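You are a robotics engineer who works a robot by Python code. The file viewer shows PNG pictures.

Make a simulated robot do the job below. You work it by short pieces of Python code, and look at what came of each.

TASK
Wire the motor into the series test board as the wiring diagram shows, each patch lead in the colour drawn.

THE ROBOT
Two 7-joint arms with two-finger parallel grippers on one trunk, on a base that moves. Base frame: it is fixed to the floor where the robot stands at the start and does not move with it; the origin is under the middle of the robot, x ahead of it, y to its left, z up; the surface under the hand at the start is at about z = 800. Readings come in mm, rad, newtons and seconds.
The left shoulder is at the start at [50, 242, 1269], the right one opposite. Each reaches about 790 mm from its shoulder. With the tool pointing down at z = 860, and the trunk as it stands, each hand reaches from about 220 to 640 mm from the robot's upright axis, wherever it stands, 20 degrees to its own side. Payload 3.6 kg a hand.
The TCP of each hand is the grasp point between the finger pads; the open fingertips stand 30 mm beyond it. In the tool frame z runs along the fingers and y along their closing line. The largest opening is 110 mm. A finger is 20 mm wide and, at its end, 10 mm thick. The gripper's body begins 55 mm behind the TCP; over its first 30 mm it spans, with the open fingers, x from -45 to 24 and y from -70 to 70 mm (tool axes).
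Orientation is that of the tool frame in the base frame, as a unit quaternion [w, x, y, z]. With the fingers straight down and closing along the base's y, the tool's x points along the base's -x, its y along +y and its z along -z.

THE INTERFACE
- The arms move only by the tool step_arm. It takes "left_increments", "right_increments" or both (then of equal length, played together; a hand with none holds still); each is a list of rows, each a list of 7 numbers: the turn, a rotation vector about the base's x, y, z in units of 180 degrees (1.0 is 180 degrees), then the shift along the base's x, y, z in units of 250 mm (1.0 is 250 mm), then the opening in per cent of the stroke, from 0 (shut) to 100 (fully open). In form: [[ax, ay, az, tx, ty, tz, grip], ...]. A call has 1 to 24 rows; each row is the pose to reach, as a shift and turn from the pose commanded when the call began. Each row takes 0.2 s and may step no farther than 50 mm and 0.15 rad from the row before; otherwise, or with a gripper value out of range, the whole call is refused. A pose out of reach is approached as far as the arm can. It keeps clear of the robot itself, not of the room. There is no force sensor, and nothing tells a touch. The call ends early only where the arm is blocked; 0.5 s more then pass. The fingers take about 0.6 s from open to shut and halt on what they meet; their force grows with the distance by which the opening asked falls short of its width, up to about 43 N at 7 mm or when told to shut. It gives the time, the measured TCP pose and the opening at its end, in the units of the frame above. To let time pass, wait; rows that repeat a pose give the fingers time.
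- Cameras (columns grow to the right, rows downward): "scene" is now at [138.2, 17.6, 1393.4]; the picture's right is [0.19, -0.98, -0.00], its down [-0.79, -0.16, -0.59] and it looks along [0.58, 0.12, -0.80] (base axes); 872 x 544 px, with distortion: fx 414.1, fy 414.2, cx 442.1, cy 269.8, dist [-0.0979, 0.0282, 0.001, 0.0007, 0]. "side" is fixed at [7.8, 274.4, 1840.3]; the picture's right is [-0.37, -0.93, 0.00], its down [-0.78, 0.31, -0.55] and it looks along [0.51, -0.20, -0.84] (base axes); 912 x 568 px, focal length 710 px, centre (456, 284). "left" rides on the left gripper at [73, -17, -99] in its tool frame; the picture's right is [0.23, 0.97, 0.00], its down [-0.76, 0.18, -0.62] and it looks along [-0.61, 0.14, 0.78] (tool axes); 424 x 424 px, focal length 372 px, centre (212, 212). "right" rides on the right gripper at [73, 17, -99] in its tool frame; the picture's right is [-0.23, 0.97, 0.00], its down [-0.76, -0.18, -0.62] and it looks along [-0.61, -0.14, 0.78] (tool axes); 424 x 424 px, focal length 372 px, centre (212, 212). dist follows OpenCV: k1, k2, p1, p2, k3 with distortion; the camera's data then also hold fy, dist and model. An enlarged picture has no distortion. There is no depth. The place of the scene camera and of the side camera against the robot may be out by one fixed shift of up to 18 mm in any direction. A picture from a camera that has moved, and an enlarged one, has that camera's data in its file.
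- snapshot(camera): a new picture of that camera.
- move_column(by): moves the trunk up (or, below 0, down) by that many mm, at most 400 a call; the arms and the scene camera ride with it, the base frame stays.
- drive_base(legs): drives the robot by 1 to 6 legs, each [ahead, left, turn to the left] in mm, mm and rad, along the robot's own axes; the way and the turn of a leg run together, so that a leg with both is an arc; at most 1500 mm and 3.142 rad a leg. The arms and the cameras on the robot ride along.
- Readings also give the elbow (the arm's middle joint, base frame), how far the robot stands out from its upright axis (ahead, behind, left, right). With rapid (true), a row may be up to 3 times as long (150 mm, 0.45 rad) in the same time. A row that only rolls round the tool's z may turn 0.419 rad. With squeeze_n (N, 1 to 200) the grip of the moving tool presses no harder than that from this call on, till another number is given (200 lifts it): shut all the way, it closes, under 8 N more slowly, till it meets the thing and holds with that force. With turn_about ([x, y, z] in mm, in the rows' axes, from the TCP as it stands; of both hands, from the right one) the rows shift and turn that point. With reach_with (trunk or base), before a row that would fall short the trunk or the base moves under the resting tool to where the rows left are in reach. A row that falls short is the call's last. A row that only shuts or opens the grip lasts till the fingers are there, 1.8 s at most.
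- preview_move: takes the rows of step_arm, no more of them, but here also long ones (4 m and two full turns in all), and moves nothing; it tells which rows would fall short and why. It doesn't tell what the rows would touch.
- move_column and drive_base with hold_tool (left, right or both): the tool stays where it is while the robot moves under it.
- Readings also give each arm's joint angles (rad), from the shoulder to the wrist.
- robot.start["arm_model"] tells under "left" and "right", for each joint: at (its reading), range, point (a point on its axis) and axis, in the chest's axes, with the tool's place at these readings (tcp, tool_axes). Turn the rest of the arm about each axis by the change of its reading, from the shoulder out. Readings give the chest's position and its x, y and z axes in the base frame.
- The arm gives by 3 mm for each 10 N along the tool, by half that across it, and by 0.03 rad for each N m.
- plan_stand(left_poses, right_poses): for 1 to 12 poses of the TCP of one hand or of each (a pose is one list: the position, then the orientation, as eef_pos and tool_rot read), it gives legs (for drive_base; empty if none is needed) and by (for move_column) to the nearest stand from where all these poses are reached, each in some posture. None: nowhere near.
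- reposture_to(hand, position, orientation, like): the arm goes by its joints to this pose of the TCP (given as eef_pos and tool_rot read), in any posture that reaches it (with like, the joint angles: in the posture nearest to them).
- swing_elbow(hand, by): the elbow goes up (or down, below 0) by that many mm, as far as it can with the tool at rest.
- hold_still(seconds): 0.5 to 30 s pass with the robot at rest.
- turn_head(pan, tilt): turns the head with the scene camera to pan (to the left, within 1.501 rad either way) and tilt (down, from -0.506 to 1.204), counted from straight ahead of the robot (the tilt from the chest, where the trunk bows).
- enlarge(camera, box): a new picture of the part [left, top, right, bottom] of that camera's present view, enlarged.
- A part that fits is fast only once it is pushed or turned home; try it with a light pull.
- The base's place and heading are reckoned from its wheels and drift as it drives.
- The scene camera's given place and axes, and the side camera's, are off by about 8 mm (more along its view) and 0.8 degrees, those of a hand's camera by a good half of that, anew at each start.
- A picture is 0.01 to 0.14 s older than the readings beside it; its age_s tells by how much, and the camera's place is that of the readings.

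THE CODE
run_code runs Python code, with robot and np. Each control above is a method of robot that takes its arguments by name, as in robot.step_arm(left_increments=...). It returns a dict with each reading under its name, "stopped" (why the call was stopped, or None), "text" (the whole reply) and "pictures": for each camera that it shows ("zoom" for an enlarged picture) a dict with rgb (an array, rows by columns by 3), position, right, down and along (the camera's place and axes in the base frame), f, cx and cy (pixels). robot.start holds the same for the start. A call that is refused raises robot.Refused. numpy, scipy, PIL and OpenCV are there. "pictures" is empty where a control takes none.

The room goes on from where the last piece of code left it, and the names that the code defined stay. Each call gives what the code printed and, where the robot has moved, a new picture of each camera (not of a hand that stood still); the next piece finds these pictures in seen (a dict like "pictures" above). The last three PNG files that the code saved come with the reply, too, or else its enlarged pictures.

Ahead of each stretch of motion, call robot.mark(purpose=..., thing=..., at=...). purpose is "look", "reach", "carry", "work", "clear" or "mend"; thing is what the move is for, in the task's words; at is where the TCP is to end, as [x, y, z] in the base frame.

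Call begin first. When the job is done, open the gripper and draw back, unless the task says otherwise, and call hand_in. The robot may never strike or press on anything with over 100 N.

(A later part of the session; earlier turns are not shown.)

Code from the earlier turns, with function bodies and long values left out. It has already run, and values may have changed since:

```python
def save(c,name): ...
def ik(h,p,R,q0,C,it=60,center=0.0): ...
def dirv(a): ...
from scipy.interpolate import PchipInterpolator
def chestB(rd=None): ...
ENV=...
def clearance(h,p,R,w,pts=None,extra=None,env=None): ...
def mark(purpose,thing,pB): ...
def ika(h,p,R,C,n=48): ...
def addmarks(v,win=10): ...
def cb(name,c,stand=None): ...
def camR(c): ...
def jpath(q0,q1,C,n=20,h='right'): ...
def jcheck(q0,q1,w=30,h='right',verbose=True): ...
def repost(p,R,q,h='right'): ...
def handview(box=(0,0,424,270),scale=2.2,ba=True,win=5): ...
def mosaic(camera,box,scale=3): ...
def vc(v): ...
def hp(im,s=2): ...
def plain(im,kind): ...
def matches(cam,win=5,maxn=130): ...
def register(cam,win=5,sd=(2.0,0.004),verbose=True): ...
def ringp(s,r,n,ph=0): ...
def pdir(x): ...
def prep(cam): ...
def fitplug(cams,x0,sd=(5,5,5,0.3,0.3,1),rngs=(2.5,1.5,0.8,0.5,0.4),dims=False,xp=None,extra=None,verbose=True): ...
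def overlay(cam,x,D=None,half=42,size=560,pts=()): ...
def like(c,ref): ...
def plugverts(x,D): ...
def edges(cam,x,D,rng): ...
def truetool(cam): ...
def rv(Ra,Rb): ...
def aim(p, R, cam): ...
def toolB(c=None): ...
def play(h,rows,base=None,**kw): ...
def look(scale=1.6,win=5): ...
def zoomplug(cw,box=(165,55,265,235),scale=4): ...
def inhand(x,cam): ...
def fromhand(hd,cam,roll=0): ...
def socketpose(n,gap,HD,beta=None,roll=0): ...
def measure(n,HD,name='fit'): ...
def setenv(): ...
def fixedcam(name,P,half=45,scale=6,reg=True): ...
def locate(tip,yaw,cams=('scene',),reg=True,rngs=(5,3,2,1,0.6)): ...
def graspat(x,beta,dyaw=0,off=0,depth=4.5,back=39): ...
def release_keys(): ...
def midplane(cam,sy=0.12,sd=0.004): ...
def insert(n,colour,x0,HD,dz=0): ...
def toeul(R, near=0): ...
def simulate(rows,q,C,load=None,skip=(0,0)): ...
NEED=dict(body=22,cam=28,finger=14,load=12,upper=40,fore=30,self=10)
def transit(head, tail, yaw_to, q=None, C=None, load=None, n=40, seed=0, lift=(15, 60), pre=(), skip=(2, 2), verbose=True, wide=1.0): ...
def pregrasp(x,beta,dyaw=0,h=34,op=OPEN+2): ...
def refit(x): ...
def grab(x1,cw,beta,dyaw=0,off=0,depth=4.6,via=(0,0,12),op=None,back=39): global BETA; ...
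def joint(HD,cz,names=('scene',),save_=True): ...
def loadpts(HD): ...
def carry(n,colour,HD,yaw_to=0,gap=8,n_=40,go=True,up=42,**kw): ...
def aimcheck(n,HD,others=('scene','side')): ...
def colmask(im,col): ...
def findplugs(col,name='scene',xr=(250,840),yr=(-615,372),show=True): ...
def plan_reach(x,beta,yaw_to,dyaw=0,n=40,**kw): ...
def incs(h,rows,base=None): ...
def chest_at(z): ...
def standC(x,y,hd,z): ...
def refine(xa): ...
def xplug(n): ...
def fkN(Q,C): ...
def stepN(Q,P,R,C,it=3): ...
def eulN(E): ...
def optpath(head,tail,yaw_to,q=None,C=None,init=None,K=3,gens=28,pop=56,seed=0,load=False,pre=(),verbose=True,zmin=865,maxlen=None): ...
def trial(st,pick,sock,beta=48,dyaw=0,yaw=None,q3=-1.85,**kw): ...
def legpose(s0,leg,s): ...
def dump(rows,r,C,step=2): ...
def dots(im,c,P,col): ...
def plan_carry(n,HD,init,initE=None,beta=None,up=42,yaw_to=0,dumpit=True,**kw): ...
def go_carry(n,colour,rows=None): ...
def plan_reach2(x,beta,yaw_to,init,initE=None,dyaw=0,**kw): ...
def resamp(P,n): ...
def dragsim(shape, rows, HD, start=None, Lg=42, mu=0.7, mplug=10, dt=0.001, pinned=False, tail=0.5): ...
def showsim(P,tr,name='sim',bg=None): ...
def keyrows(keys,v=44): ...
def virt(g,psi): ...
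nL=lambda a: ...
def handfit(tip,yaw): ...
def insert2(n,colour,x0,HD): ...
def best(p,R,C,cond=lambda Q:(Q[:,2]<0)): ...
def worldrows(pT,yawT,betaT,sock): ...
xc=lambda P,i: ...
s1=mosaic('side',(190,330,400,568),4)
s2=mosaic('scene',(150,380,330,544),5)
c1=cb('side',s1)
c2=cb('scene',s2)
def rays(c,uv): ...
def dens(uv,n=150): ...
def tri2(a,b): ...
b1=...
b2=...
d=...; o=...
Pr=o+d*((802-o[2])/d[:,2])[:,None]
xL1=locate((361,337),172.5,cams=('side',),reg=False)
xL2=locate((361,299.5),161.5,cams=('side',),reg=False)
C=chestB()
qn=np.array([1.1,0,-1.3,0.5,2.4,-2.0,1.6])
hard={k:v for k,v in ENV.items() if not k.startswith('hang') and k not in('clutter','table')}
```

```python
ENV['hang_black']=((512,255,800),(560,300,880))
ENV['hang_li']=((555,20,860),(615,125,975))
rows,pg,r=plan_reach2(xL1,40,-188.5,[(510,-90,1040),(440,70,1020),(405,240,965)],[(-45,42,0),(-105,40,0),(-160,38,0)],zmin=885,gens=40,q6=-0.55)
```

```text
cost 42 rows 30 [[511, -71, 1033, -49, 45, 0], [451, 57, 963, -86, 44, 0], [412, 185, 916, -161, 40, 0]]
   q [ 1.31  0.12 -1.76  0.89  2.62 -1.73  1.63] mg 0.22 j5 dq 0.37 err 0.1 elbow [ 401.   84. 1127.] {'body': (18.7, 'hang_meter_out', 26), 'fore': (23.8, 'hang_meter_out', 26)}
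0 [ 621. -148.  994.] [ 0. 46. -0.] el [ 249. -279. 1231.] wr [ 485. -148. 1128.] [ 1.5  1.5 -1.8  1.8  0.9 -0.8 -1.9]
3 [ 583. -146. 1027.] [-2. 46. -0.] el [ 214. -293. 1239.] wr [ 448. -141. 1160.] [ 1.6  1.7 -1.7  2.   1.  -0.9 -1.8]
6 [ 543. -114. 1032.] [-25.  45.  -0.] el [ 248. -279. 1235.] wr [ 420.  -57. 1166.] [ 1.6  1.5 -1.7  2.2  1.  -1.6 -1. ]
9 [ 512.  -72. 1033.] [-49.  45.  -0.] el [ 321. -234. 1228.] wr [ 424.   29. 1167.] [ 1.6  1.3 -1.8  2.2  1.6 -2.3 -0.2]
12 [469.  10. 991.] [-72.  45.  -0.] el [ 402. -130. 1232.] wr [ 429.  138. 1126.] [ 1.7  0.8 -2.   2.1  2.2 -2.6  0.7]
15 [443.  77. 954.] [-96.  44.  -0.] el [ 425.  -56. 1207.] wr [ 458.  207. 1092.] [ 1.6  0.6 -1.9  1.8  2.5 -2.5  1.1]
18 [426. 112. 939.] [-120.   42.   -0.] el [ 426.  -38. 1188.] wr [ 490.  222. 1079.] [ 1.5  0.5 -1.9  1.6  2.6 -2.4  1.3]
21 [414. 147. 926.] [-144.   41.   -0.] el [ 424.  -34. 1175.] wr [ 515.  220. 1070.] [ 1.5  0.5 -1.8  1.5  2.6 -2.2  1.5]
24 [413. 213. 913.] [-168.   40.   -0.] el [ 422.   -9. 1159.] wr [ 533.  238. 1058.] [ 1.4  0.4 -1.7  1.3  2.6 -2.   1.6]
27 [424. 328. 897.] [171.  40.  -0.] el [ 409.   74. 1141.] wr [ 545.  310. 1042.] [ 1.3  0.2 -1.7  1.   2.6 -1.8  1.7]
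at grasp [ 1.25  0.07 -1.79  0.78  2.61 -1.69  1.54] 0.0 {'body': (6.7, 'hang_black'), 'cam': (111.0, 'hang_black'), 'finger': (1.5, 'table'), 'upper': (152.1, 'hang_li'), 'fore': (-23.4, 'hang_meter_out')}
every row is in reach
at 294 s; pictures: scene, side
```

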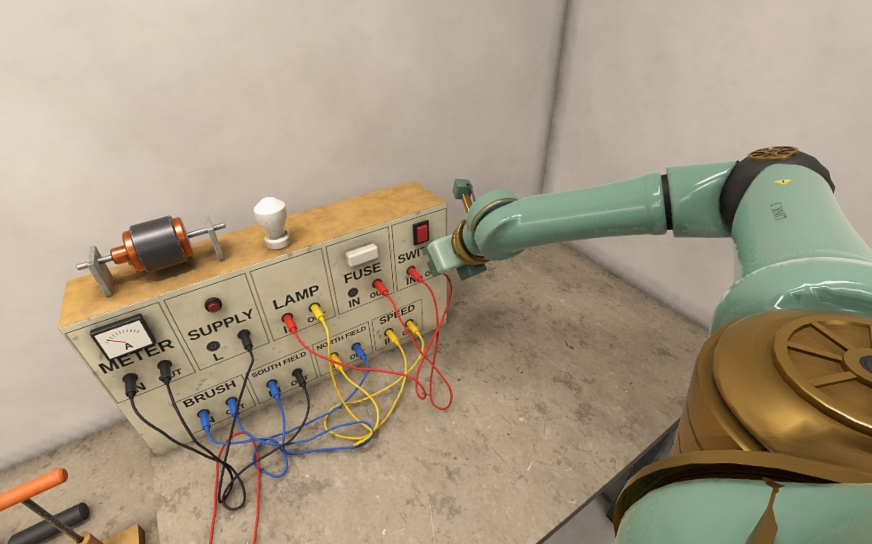

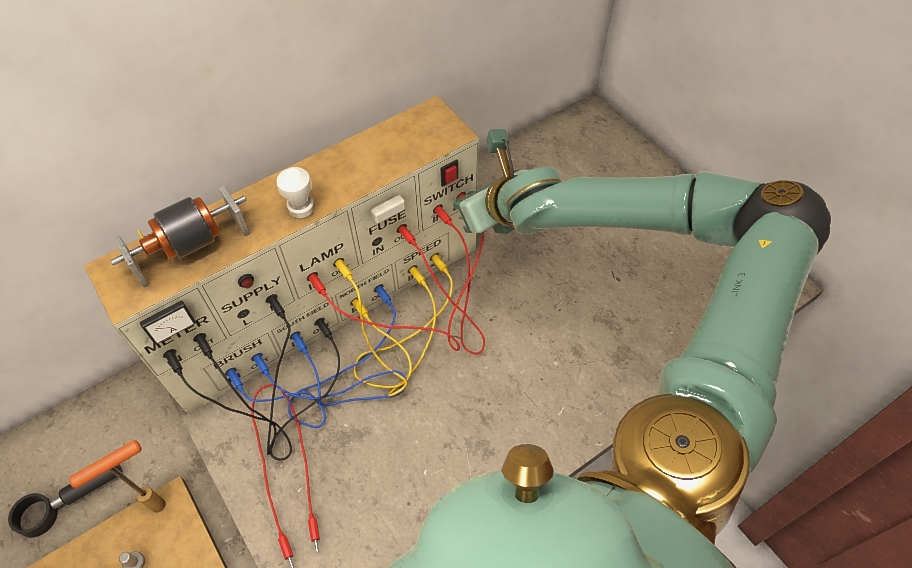

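```python
mark('reach','plug of the last red patch lead',pg); 
if play('right',rows):
    x1,qq,cw=refit(xL1); print(x1.round(2),np.degrees(x1[3]),qq)
```

```text
t 301.2 right at [415.8 331.8 866. ] track [-0.3  2.3  1.1] [-1. -0. -1.] w 27.6 q [1.28, 0.13, -1.69, 0.9, 2.57, -1.76, 1.68] elbow [ 400.   81. 1119.]
reg board 0 table 18 med 0.05 in 17 shift [-0.8 -1.6 -0.7] rot [-1.1  1.4  0.6]
plug tip [359.22 337.92 806.  ] yaw/pitch/roll [171.6  -0.1   1.5] n 136/155 med 0.027 sd [0.06 0.07 0.14]
true-cmd [-0.7  0.3  0.8]
[359.22 337.92 806.     2.99  -0.     0.03] 171.59734880505243 136
at 301 s; pictures: scene, right, side, pre.png
```

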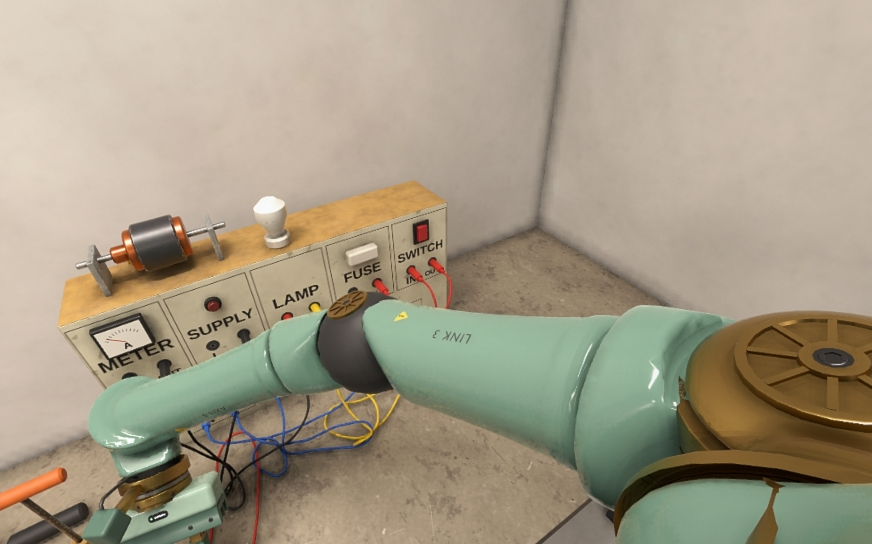

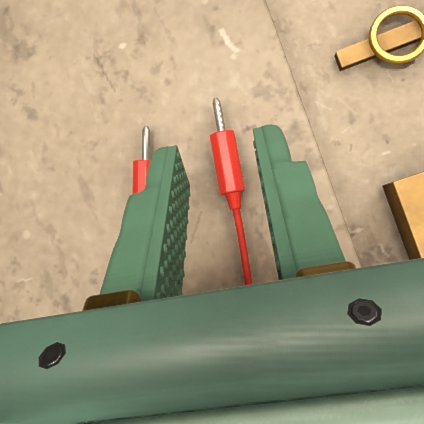

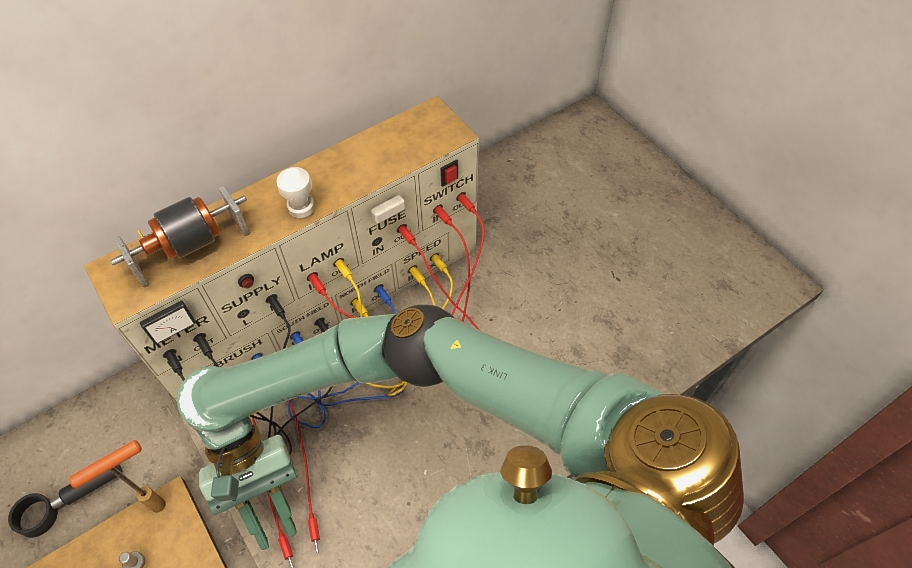

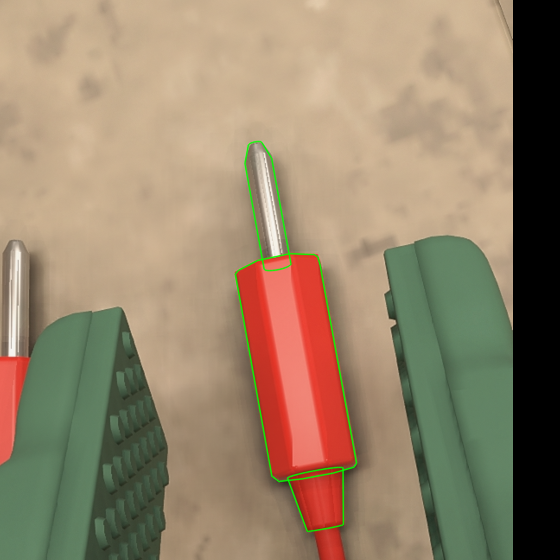

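```python
HD=grab(x1,cw,40,depth=4.6); print(HD)
```

```text
t 302.9 right at [409.4 329.8 829.5] track [-1.3 -0.2 -0.5] [ 1. -1. -3.] w 10.7 q [1.21, 0.08, -1.68, 0.79, 2.52, -1.74, 1.58] elbow [ 383.   95. 1099.]
reg board 0 table 6 med 0.07 in 4 shift [ 1.1 -0.5 -0.2] rot [-0.2  0.4  1.8]
off [ 0.9 -1.3 -1.1] lowest 800.2
plug tip [358.93 337.1  806.02] yaw/pitch/roll [171.4  -0.1   0.6] n 97/110 med 0.075 sd [0.06 0.08 0.1 ]
plug tip [359.07 337.09 806.11] yaw/pitch/roll [171.4  -1.    1.8] n 100/102 med 0.045 sd [0.1  0.08 0.53]
plug tip [358.98 337.09 806.12] yaw/pitch/roll [171.4  -0.3   1.2] n 92/92 med 0.041 sd [0.09 0.08 0.25]
flat True (array([25.24 ,  0.155, 51.896]), array([0.763, 0.002, 0.646]))
(array([25.24 ,  0.155, 51.896]), array([0.763, 0.002, 0.646]))
at 303 s; pictures: scene, right, side, fit.png
```

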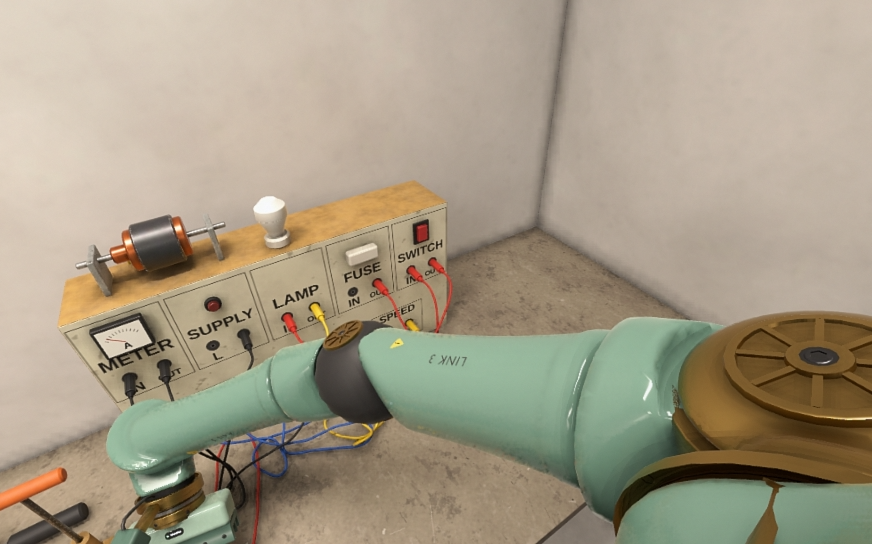

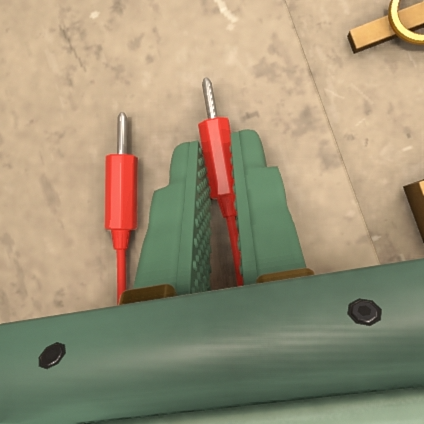

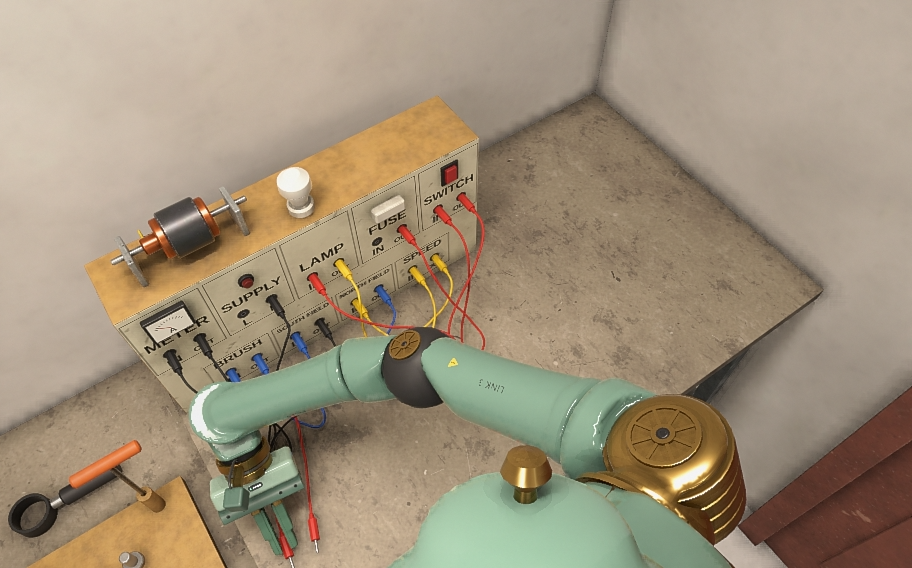

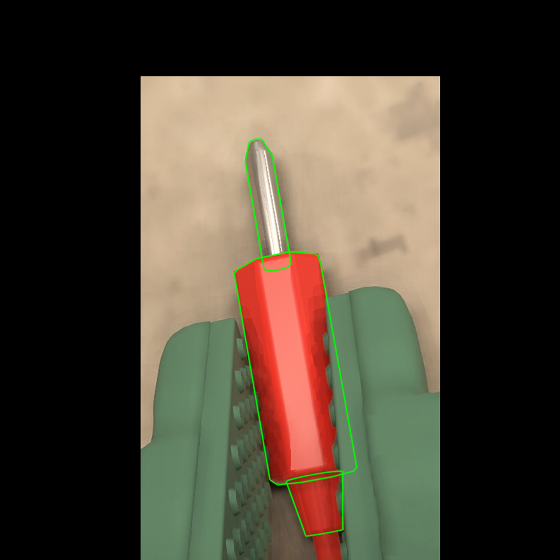

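```python
anc=np.array([627,266,802.])
xc=lambda P,i:0.08*np.clip(np.linalg.norm(P-anc,axis=1)-250,0,None)
rows,r=plan_carry('sup_L',HD,[(435,290,935),(475,250,980),(520,230,1003)],[(205,40,0),(265,40,0),(325,40,0)],up=55,yaw_to=360,zmin=885,gens=40,q6=-0.55,ezend=1120,xcost=xc)
```

```text
cost 43 rows 29 [[428, 325, 920, 206, 33, 1], [478, 275, 947, 275, 33, 1], [488, 209, 953, 342, 38, 1]]
   q [ 1.2   0.57 -1.29  1.75  1.09 -1.86 -1.15] mg 0.30 j5 dq 0.29 err 0.1 elbow [ 404.  -56. 1124.] {'body': (21.1, 'hang_meter_out', 2), 'finger': (13.6, 'hang_sup_N', 25), 'fore': (15.7, 'hang_meter_out', 2)}
0 [411. 330. 839.] [172.  40.  -0.] el [ 388.   90. 1104.] wr [531. 312. 985.] [ 1.2  0.1 -1.7  0.8  2.5 -1.8  1.6]
3 [414. 329. 904.] [179.  38.   0.] el [ 405.   80. 1136.] wr [ 531.  328. 1054.] [ 1.3  0.1 -1.6  1.   2.6 -1.9  1.7]
6 [427. 326. 919.] [-157.   33.    1.] el [ 399.  117. 1153.] wr [ 522.  368. 1078.] [ 1.4  0.  -1.7  0.9  2.6 -2.2  1.6]
9 [445. 315. 932.] [-132.   33.    1.] el [ 393.  139. 1163.] wr [ 513.  392. 1092.] [ 1.4 -0.  -1.7  0.8  2.6 -2.4  1.3]
12 [466. 295. 942.] [-108.   33.    1.] el [ 400.  130. 1174.] wr [ 496.  393. 1102.] [ 1.5 -0.  -1.7  1.   2.4 -2.4  1. ]
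15 [478. 273. 947.] [-84.  33.   1.] el [ 412.   98. 1174.] wr [ 466.  375. 1107.] [ 1.5  0.1 -1.7  1.2  2.3 -2.5  0.7]
18 [482. 245. 949.] [-59.  34.   1.] el [ 420.   51. 1164.] wr [ 426.  334. 1107.] [ 1.4  0.2 -1.7  1.6  2.  -2.5  0.5]
21 [484. 217. 951.] [-35.  36.   1.] el [ 415.   -7. 1136.] wr [ 391.  279. 1104.] [ 1.3  0.4 -1.6  1.8  1.7 -2.5  0.1]
24 [501. 213. 966.] [-11.  39.   1.] el [ 390.  -56. 1096.] wr [ 384.  233. 1114.] [ 1.1  0.6 -1.4  2.   1.3 -2.3 -0.5]
27 [591. 225. 996.] [ 0. 40. -0.] el [ 403.  -57. 1124.] wr [ 468.  225. 1141.] [ 1.2  0.6 -1.3  1.8  1.1 -1.9 -1.1]
every row is in reach
at 303 s; pictures: scene, side
```

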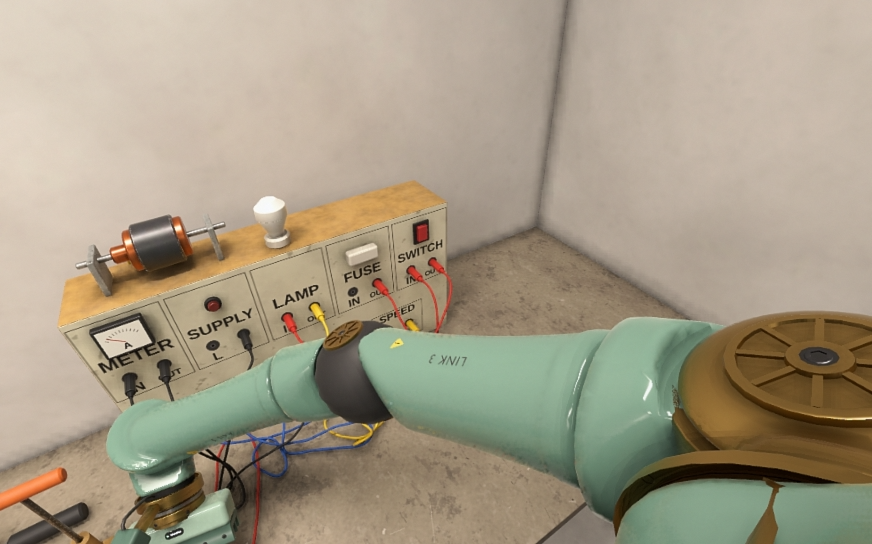

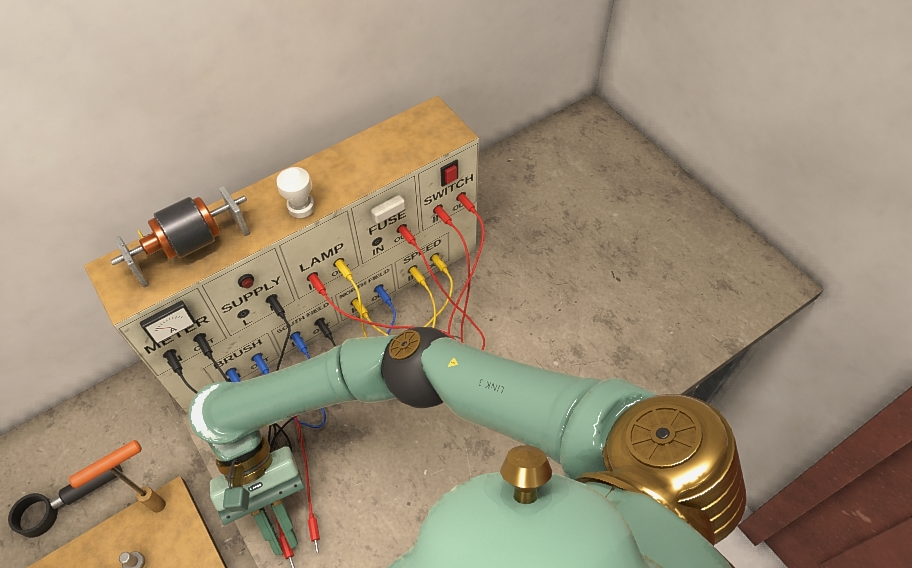

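```python
if go_carry('sup_L','red'):
    x0,xa=aimcheck('sup_L',HD)
```

```text
t 309.5 right at [596.6 228.3 992.9] track [-0.6  3.3 -0.3] [-2. -7. -4.] w 10.7 q [1.34, 0.58, -1.47, 1.75, 1.14, -1.78, -1.07] elbow [ 416.  -56. 1156.]
reg board 55 table 7 med 0.05 in 62 shift [ 0.1 -1.7 -0.6] rot [ 2.   3.1 -0.5]
plug tip [648.52 226.46 969.4 ] yaw/pitch/roll [-0.6 -0.3  3.5] n 92/123 med 0.094 sd [0.09 0.09 0.45]
expected [648.66 226.68 969.57] [-0.3  0.2] to socket [ 7.84 -1.74  0.04] true-cmd [-1.4  2.  -0.5]
reg board 20 table 33 med 0.05 in 52 shift [0.1 0.  0.1] rot [ 0.   0.1 -0.2]
at 310 s; pictures: scene, right, side, aim.png
```

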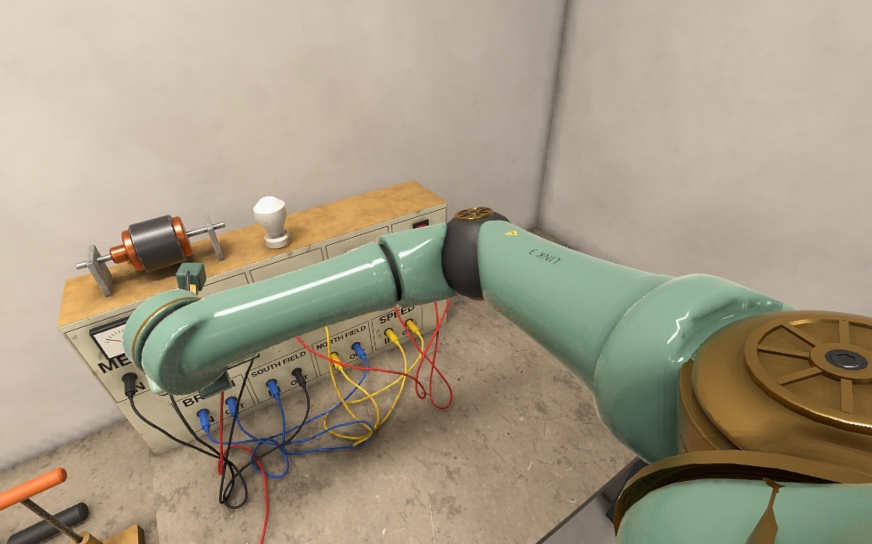

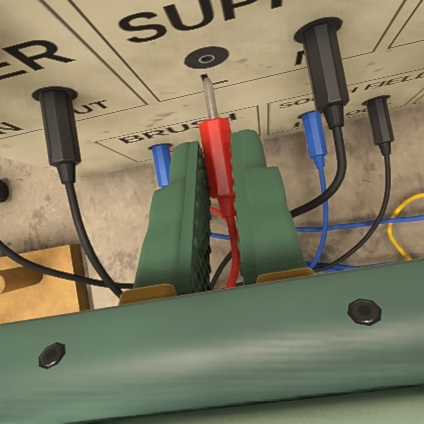

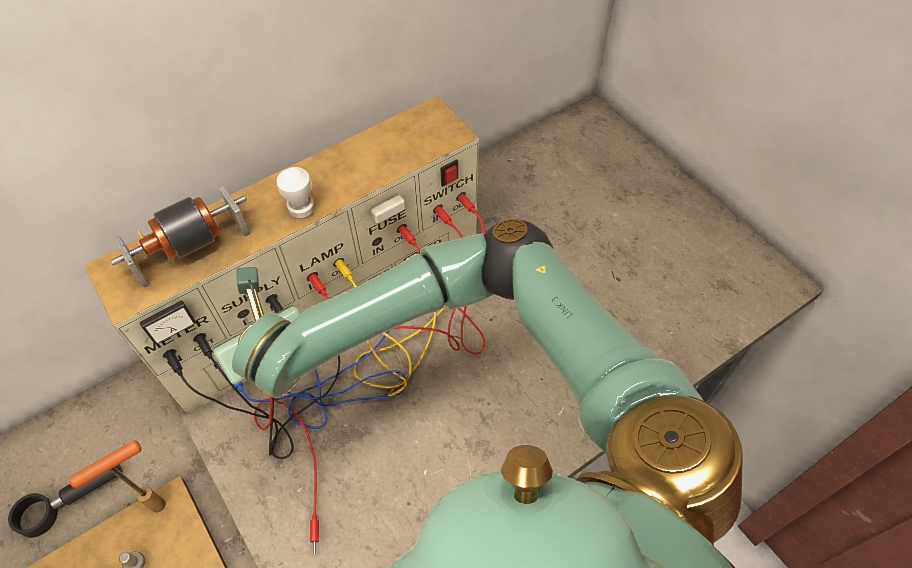

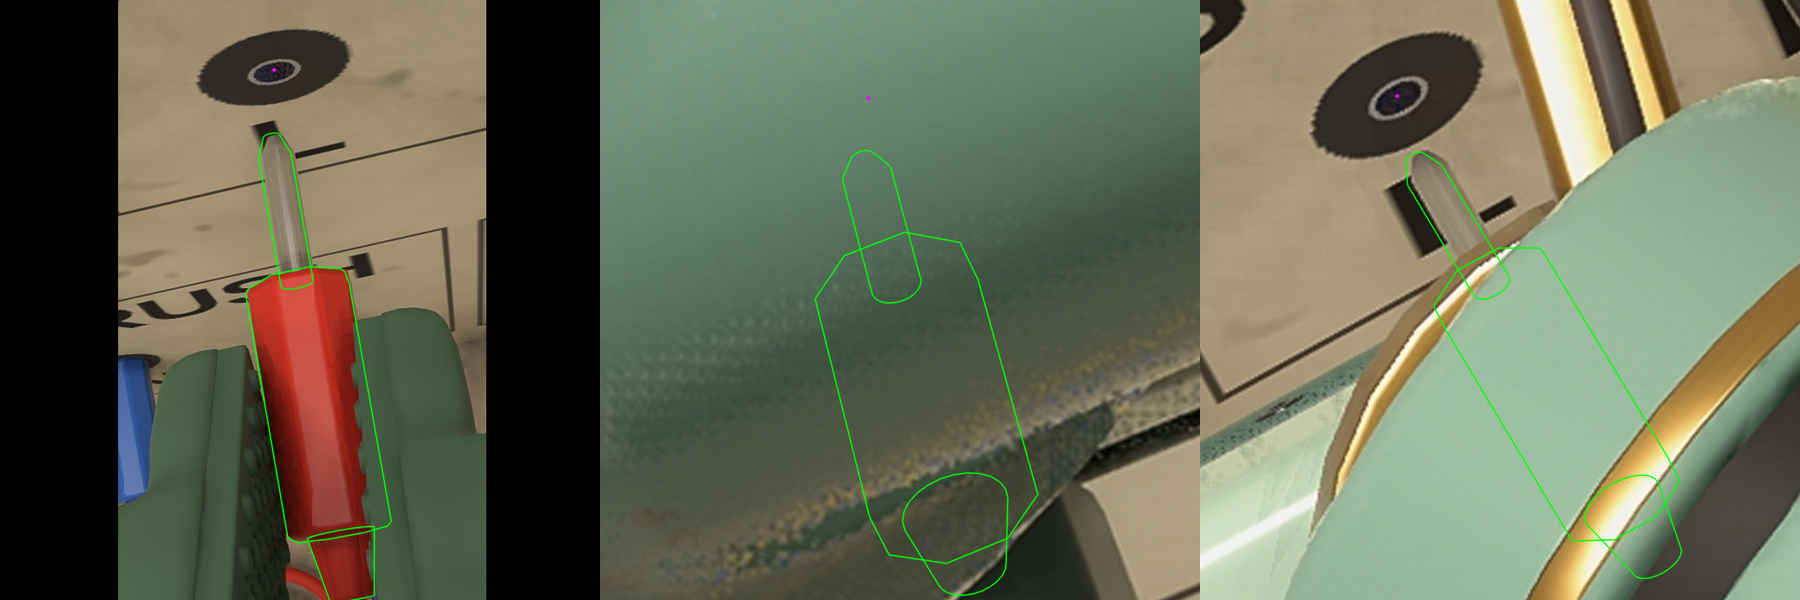

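```python
xm=x0.copy();xm[:3]=0.3*x0[:3]+0.7*xa[:3]
res=insert2('sup_L','red',xm,HD)
```

```text
{'body': (35.0, 'meter'), 'cam': (21.7, 'armature'), 'finger': (16.9, 'P_sup_N')}
t 310.8 right at [610.2 226.1 993. ] track [-0.9  2.7 -0.3] [2. 2. 5.] w 10.9 q [1.35, 0.59, -1.46, 1.71, 1.13, -1.72, -1.14] elbow [ 415.  -57. 1159.]
reg board 56 table 7 med 0.03 in 63 shift [-1.  -1.6 -0.4] rot [ 1.3  0.2 -0.9]
entered: depth 4.9 (by plug 4.8) side -0.0 up -0.1
t 312.4 right at [623.1 226.4 993.9] track [0.7 3.  0.5] [6. 1. 2.] w 10.9 q [1.35, 0.58, -1.46, 1.66, 1.12, -1.69, -1.18] elbow [ 415.  -52. 1159.]
reg board 41 table 4 med 0.03 in 45 shift [-0.1 -1.6 -1.3] rot [-0.7  2.5 -0.5]
after pull: depth 18.31 (by plug 18.21) side 0.0 up -0.1
at 312 s; pictures: scene, right, side, ins.png
```

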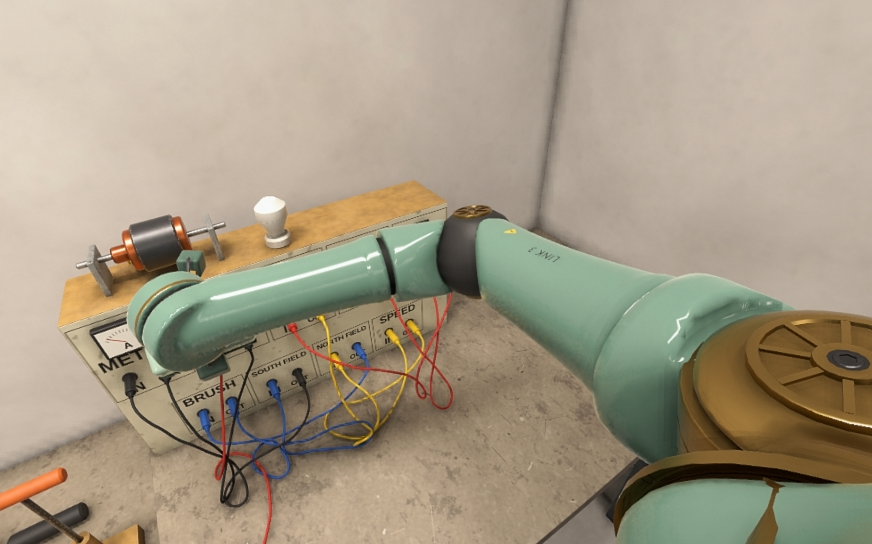

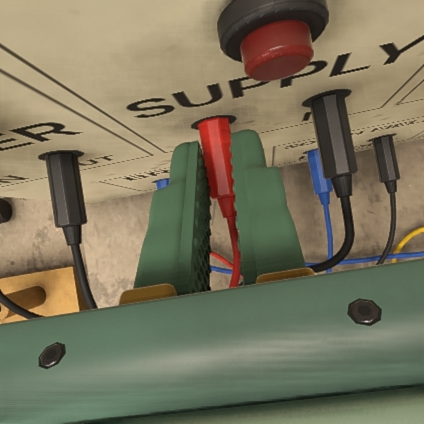

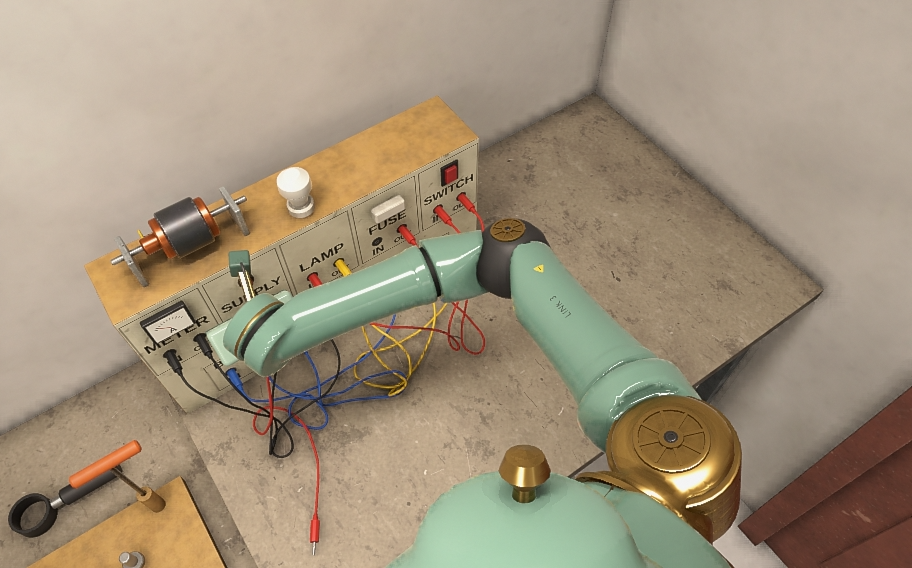

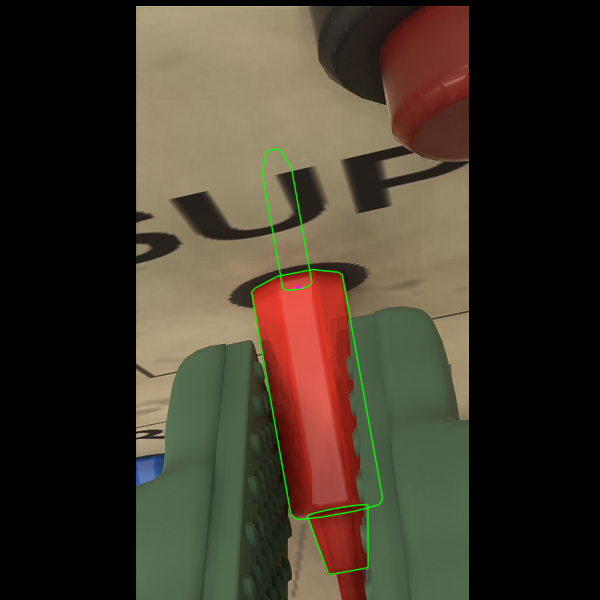

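```python
F=findplugs('red',name='side',xr=(330,470),yr=(230,370),show=False)
xL2=locate(F[0][0],F[0][1],cams=('side',),reg=False)
s1=mosaic('side',(200,340,400,568),4); save(s1['rgb'],'a')
ENV['hang_supL']=((555,215,850),(612,290,975))
yw=np.degrees(xL2[3])-360
rows,pg,r=plan_reach2(xL2,42,yw,[(520,215,1020),(455,225,990),(420,260,940)],[(-40,38,0),(-100,36,0),(-160,38,0)],zmin=885,gens=40,q6=-0.55)
```

```text
red [361. 306.] 149 1528
plug tip [360.18 306.38 805.97] yaw/pitch/roll [148.8   0.4  -7.9] n 79/131 med 0.100 sd [0.1  0.08 0.2 ]
cost 43 rows 33 [[540, 230, 1019, -62, 36, 0], [491, 238, 986, -78, 35, 0], [431, 254, 927, -153, 35, 0]]
   q [ 1.41  0.45 -1.96  1.35  2.62 -1.19  1.69] mg 0.20 j5 dq 0.21 err 0.1 elbow [ 422.  -17. 1156.] {'body': (18.9, 'hang_supL', 27), 'finger': (12.1, 'hang_supL', 11), 'fore': (22.3, 'hang_supL', 29)}
0 [623. 223. 993.] [ 0. 40. -0.] el [ 417.  -53. 1158.] wr [ 500.  223. 1138.] [ 1.4  0.6 -1.5  1.7  1.1 -1.7 -1.2]
3 [ 591.  223. 1023.] [-1. 40. -0.] el [ 419.  -59. 1170.] wr [ 468.  226. 1169.] [ 1.4  0.6 -1.4  1.8  1.2 -1.9 -1. ]
6 [ 570.  225. 1022.] [-24.  39.  -0.] el [ 427.  -15. 1177.] wr [ 461.  273. 1171.] [ 1.4  0.5 -1.5  1.7  1.6 -2.3 -0.4]
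9 [ 556.  228. 1021.] [-48.  37.  -0.] el [ 432.   29. 1208.] wr [ 479.  312. 1173.] [ 1.6  0.3 -1.6  1.5  1.9 -2.4  0.1]
12 [507. 235. 999.] [-72.  36.   0.] el [ 429.   64. 1226.] wr [ 473.  340. 1153.] [ 1.6  0.2 -1.8  1.4  2.3 -2.4  0.6]
15 [468. 243. 966.] [-96.  35.   0.] el [ 424.   85. 1216.] wr [ 480.  352. 1121.] [ 1.6  0.1 -1.9  1.3  2.5 -2.3  0.9]
18 [448. 248. 947.] [-121.   35.    0.] el [ 423.   84. 1205.] wr [ 503.  342. 1102.] [ 1.6  0.1 -1.9  1.2  2.6 -2.2  1.1]
21 [435. 252. 932.] [-145.   35.    0.] el [ 425.   64. 1191.] wr [ 524.  315. 1087.] [ 1.5  0.2 -1.9  1.2  2.7 -2.1  1.4]
24 [428. 257. 920.] [-169.   36.    0.] el [ 428.   34. 1182.] wr [ 538.  279. 1074.] [ 1.5  0.3 -1.9  1.2  2.7 -1.9  1.5]
27 [424. 262. 915.] [167.  39.   0.] el [ 428.   -5. 1177.] wr [ 541.  235. 1062.] [ 1.5  0.4 -1.9  1.3  2.7 -1.6  1.7]
30 [417. 272. 897.] [149.  42.   0.] el [ 425.  -29. 1173.] wr [ 525.  206. 1038.] [ 1.5  0.5 -1.9  1.4  2.6 -1.2  1.8]
at grasp [ 1.34  0.41 -1.97  1.26  2.62 -1.16  1.62] 0.0 {'body': (7.9, 'hang_black'), 'cam': (92.9, 'hang_black'), 'finger': (1.5, 'table'), 'upper': (151.9, 'hang_li'), 'fore': (-13.4, 'hang_supL')}
every row is in reach
at 312 s; pictures: scene, side, loc.png, a.png
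```

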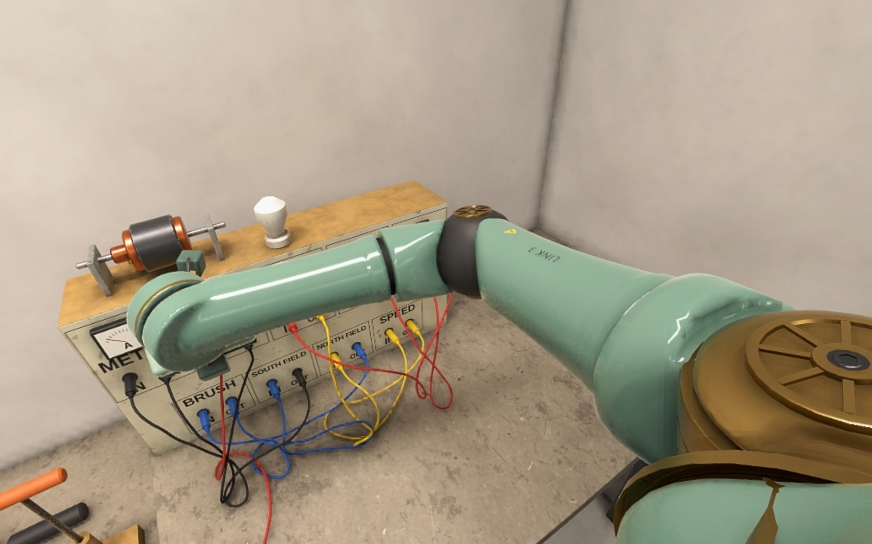

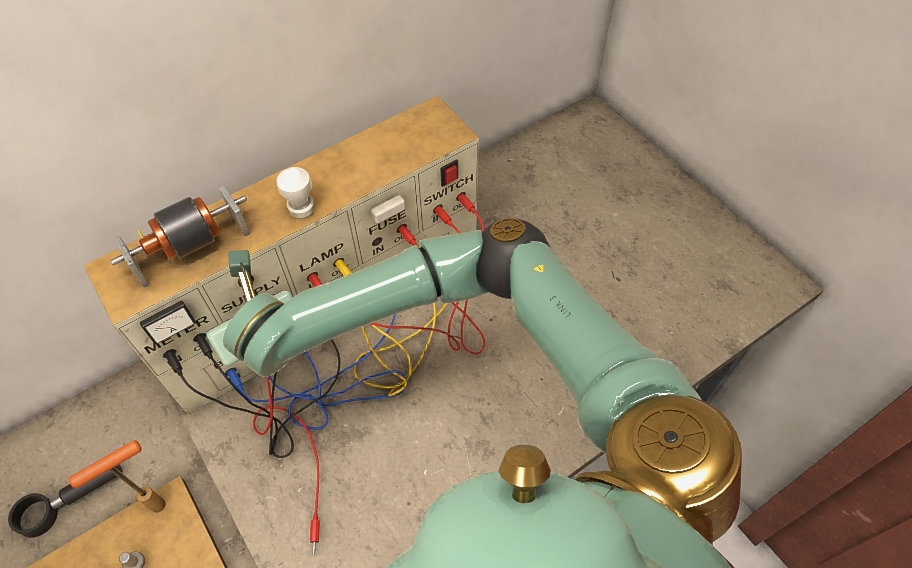

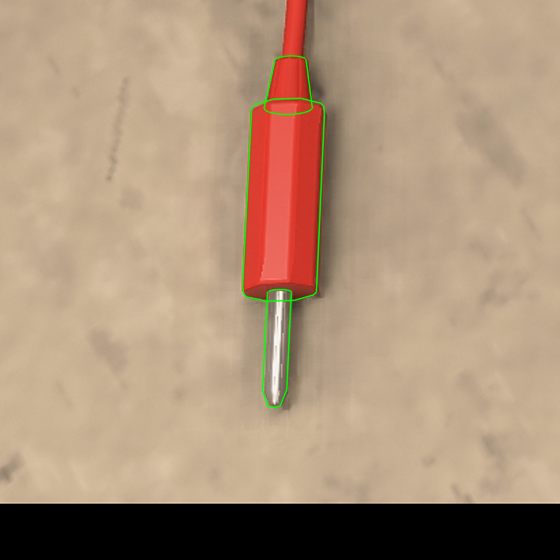

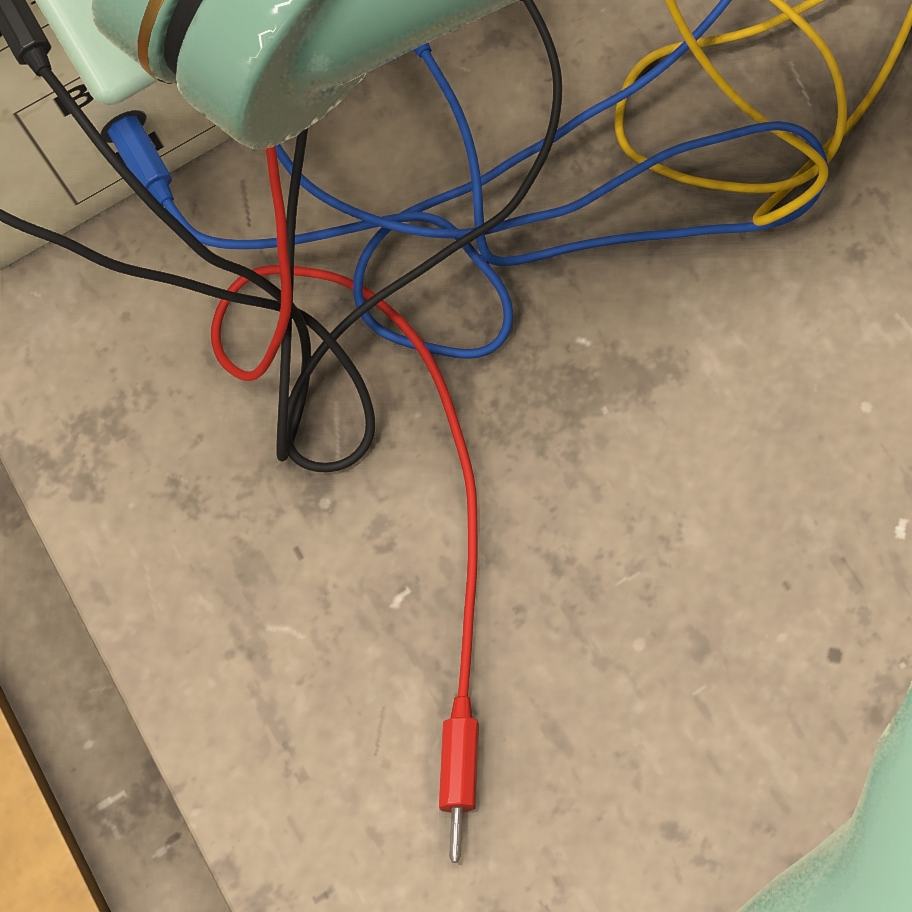

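```python
mark('reach','free plug of the last red patch lead',pg); 
if play('right',rows):
    x1,qq,cw=refit(xL2); print(x1.round(2),np.degrees(x1[3]),qq)
```

```text
t 319.8 right at [408.9 276.2 863.6] track [-1.  -0.  -0.8] [ 0.  2. -3.] w 28.1 q [1.31, 0.48, -1.8, 1.35, 2.5, -1.28, 1.78] elbow [ 414.  -28. 1133.]
reg board 0 table 9 med 0.03 in 9 shift [ 0.  -0.7  0.3] rot [-1.   0.4 -0.1]
plug tip [359.98 306.34 806.01] yaw/pitch/roll [148.9  -0.1   1.2] n 143/152 med 0.026 sd [0.07 0.07 0.14]
true-cmd [-0.6 -1.2 -0.2]
[359.98 306.34 806.01   2.6   -0.     0.02] 148.87836565482576 143
at 320 s; pictures: scene, right, side, pre.png
```

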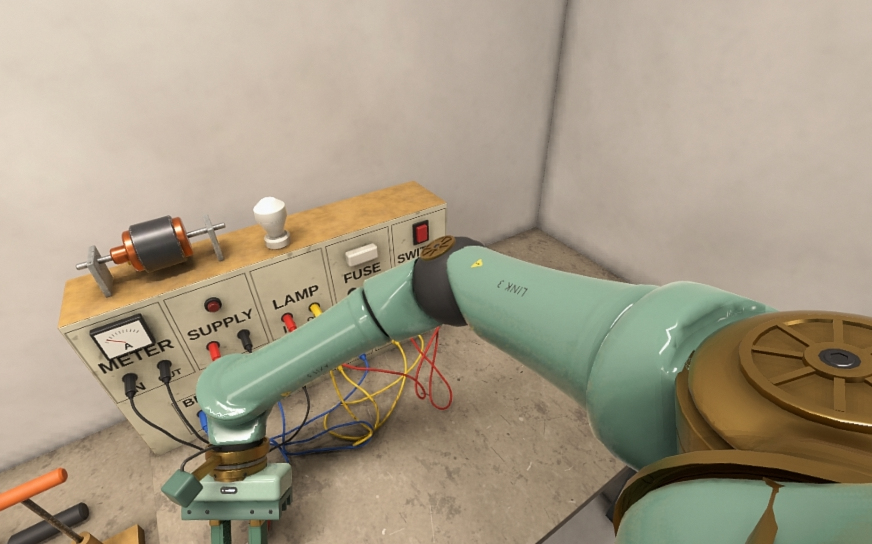

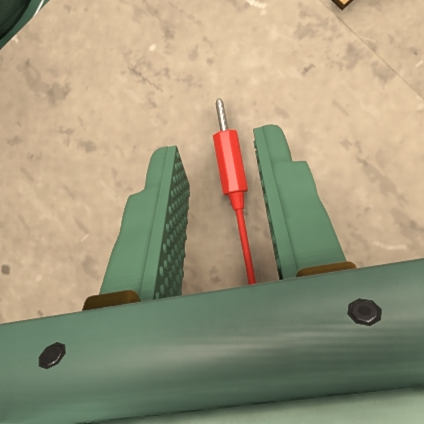

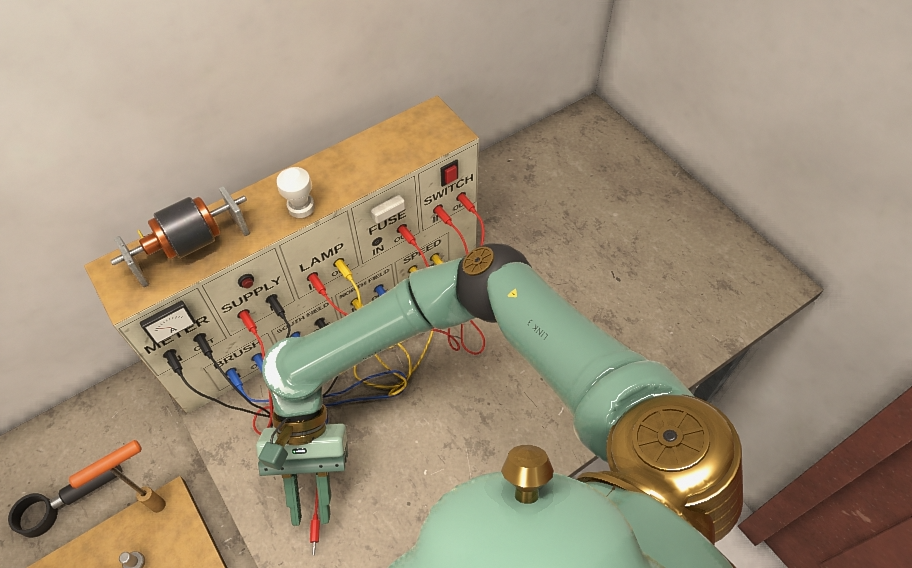

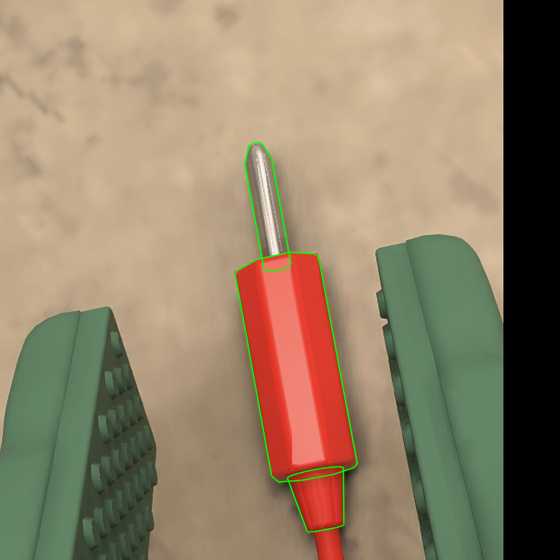

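```python
HD=grab(x1,cw,42,depth=4.6); print(HD)
```

```text
t 321.7 right at [404.5 280.  829.7] track [-0.7 -0.7 -0.8] [-4.  4. -1.] w 11.1 q [1.24, 0.43, -1.79, 1.24, 2.48, -1.28, 1.72] elbow [ 404.  -15. 1112.]
reg board 0 table 10 med 0.03 in 10 shift [-0.1 -0.7 -0.1] rot [-0.4  0.4 -0.5]
off [ 0.2 -0.5 -0.4] lowest 801.0
plug tip [358.88 305.66 806.  ] yaw/pitch/roll [149.7  -0.1   0.9] n 88/110 med 0.064 sd [0.07 0.07 0.1 ]
plug tip [359.37 305.82 807.65] yaw/pitch/roll [149.2   1.    2.4] n 77/97 med 0.066 sd [0.15 0.09 0.86]
flat False (array([24.266, -0.27 , 51.967]), array([ 0.754, -0.005,  0.656]))
(array([24.266, -0.27 , 51.967]), array([ 0.754, -0.005,  0.656]))
at 322 s; pictures: scene, right, side, fit.png
```

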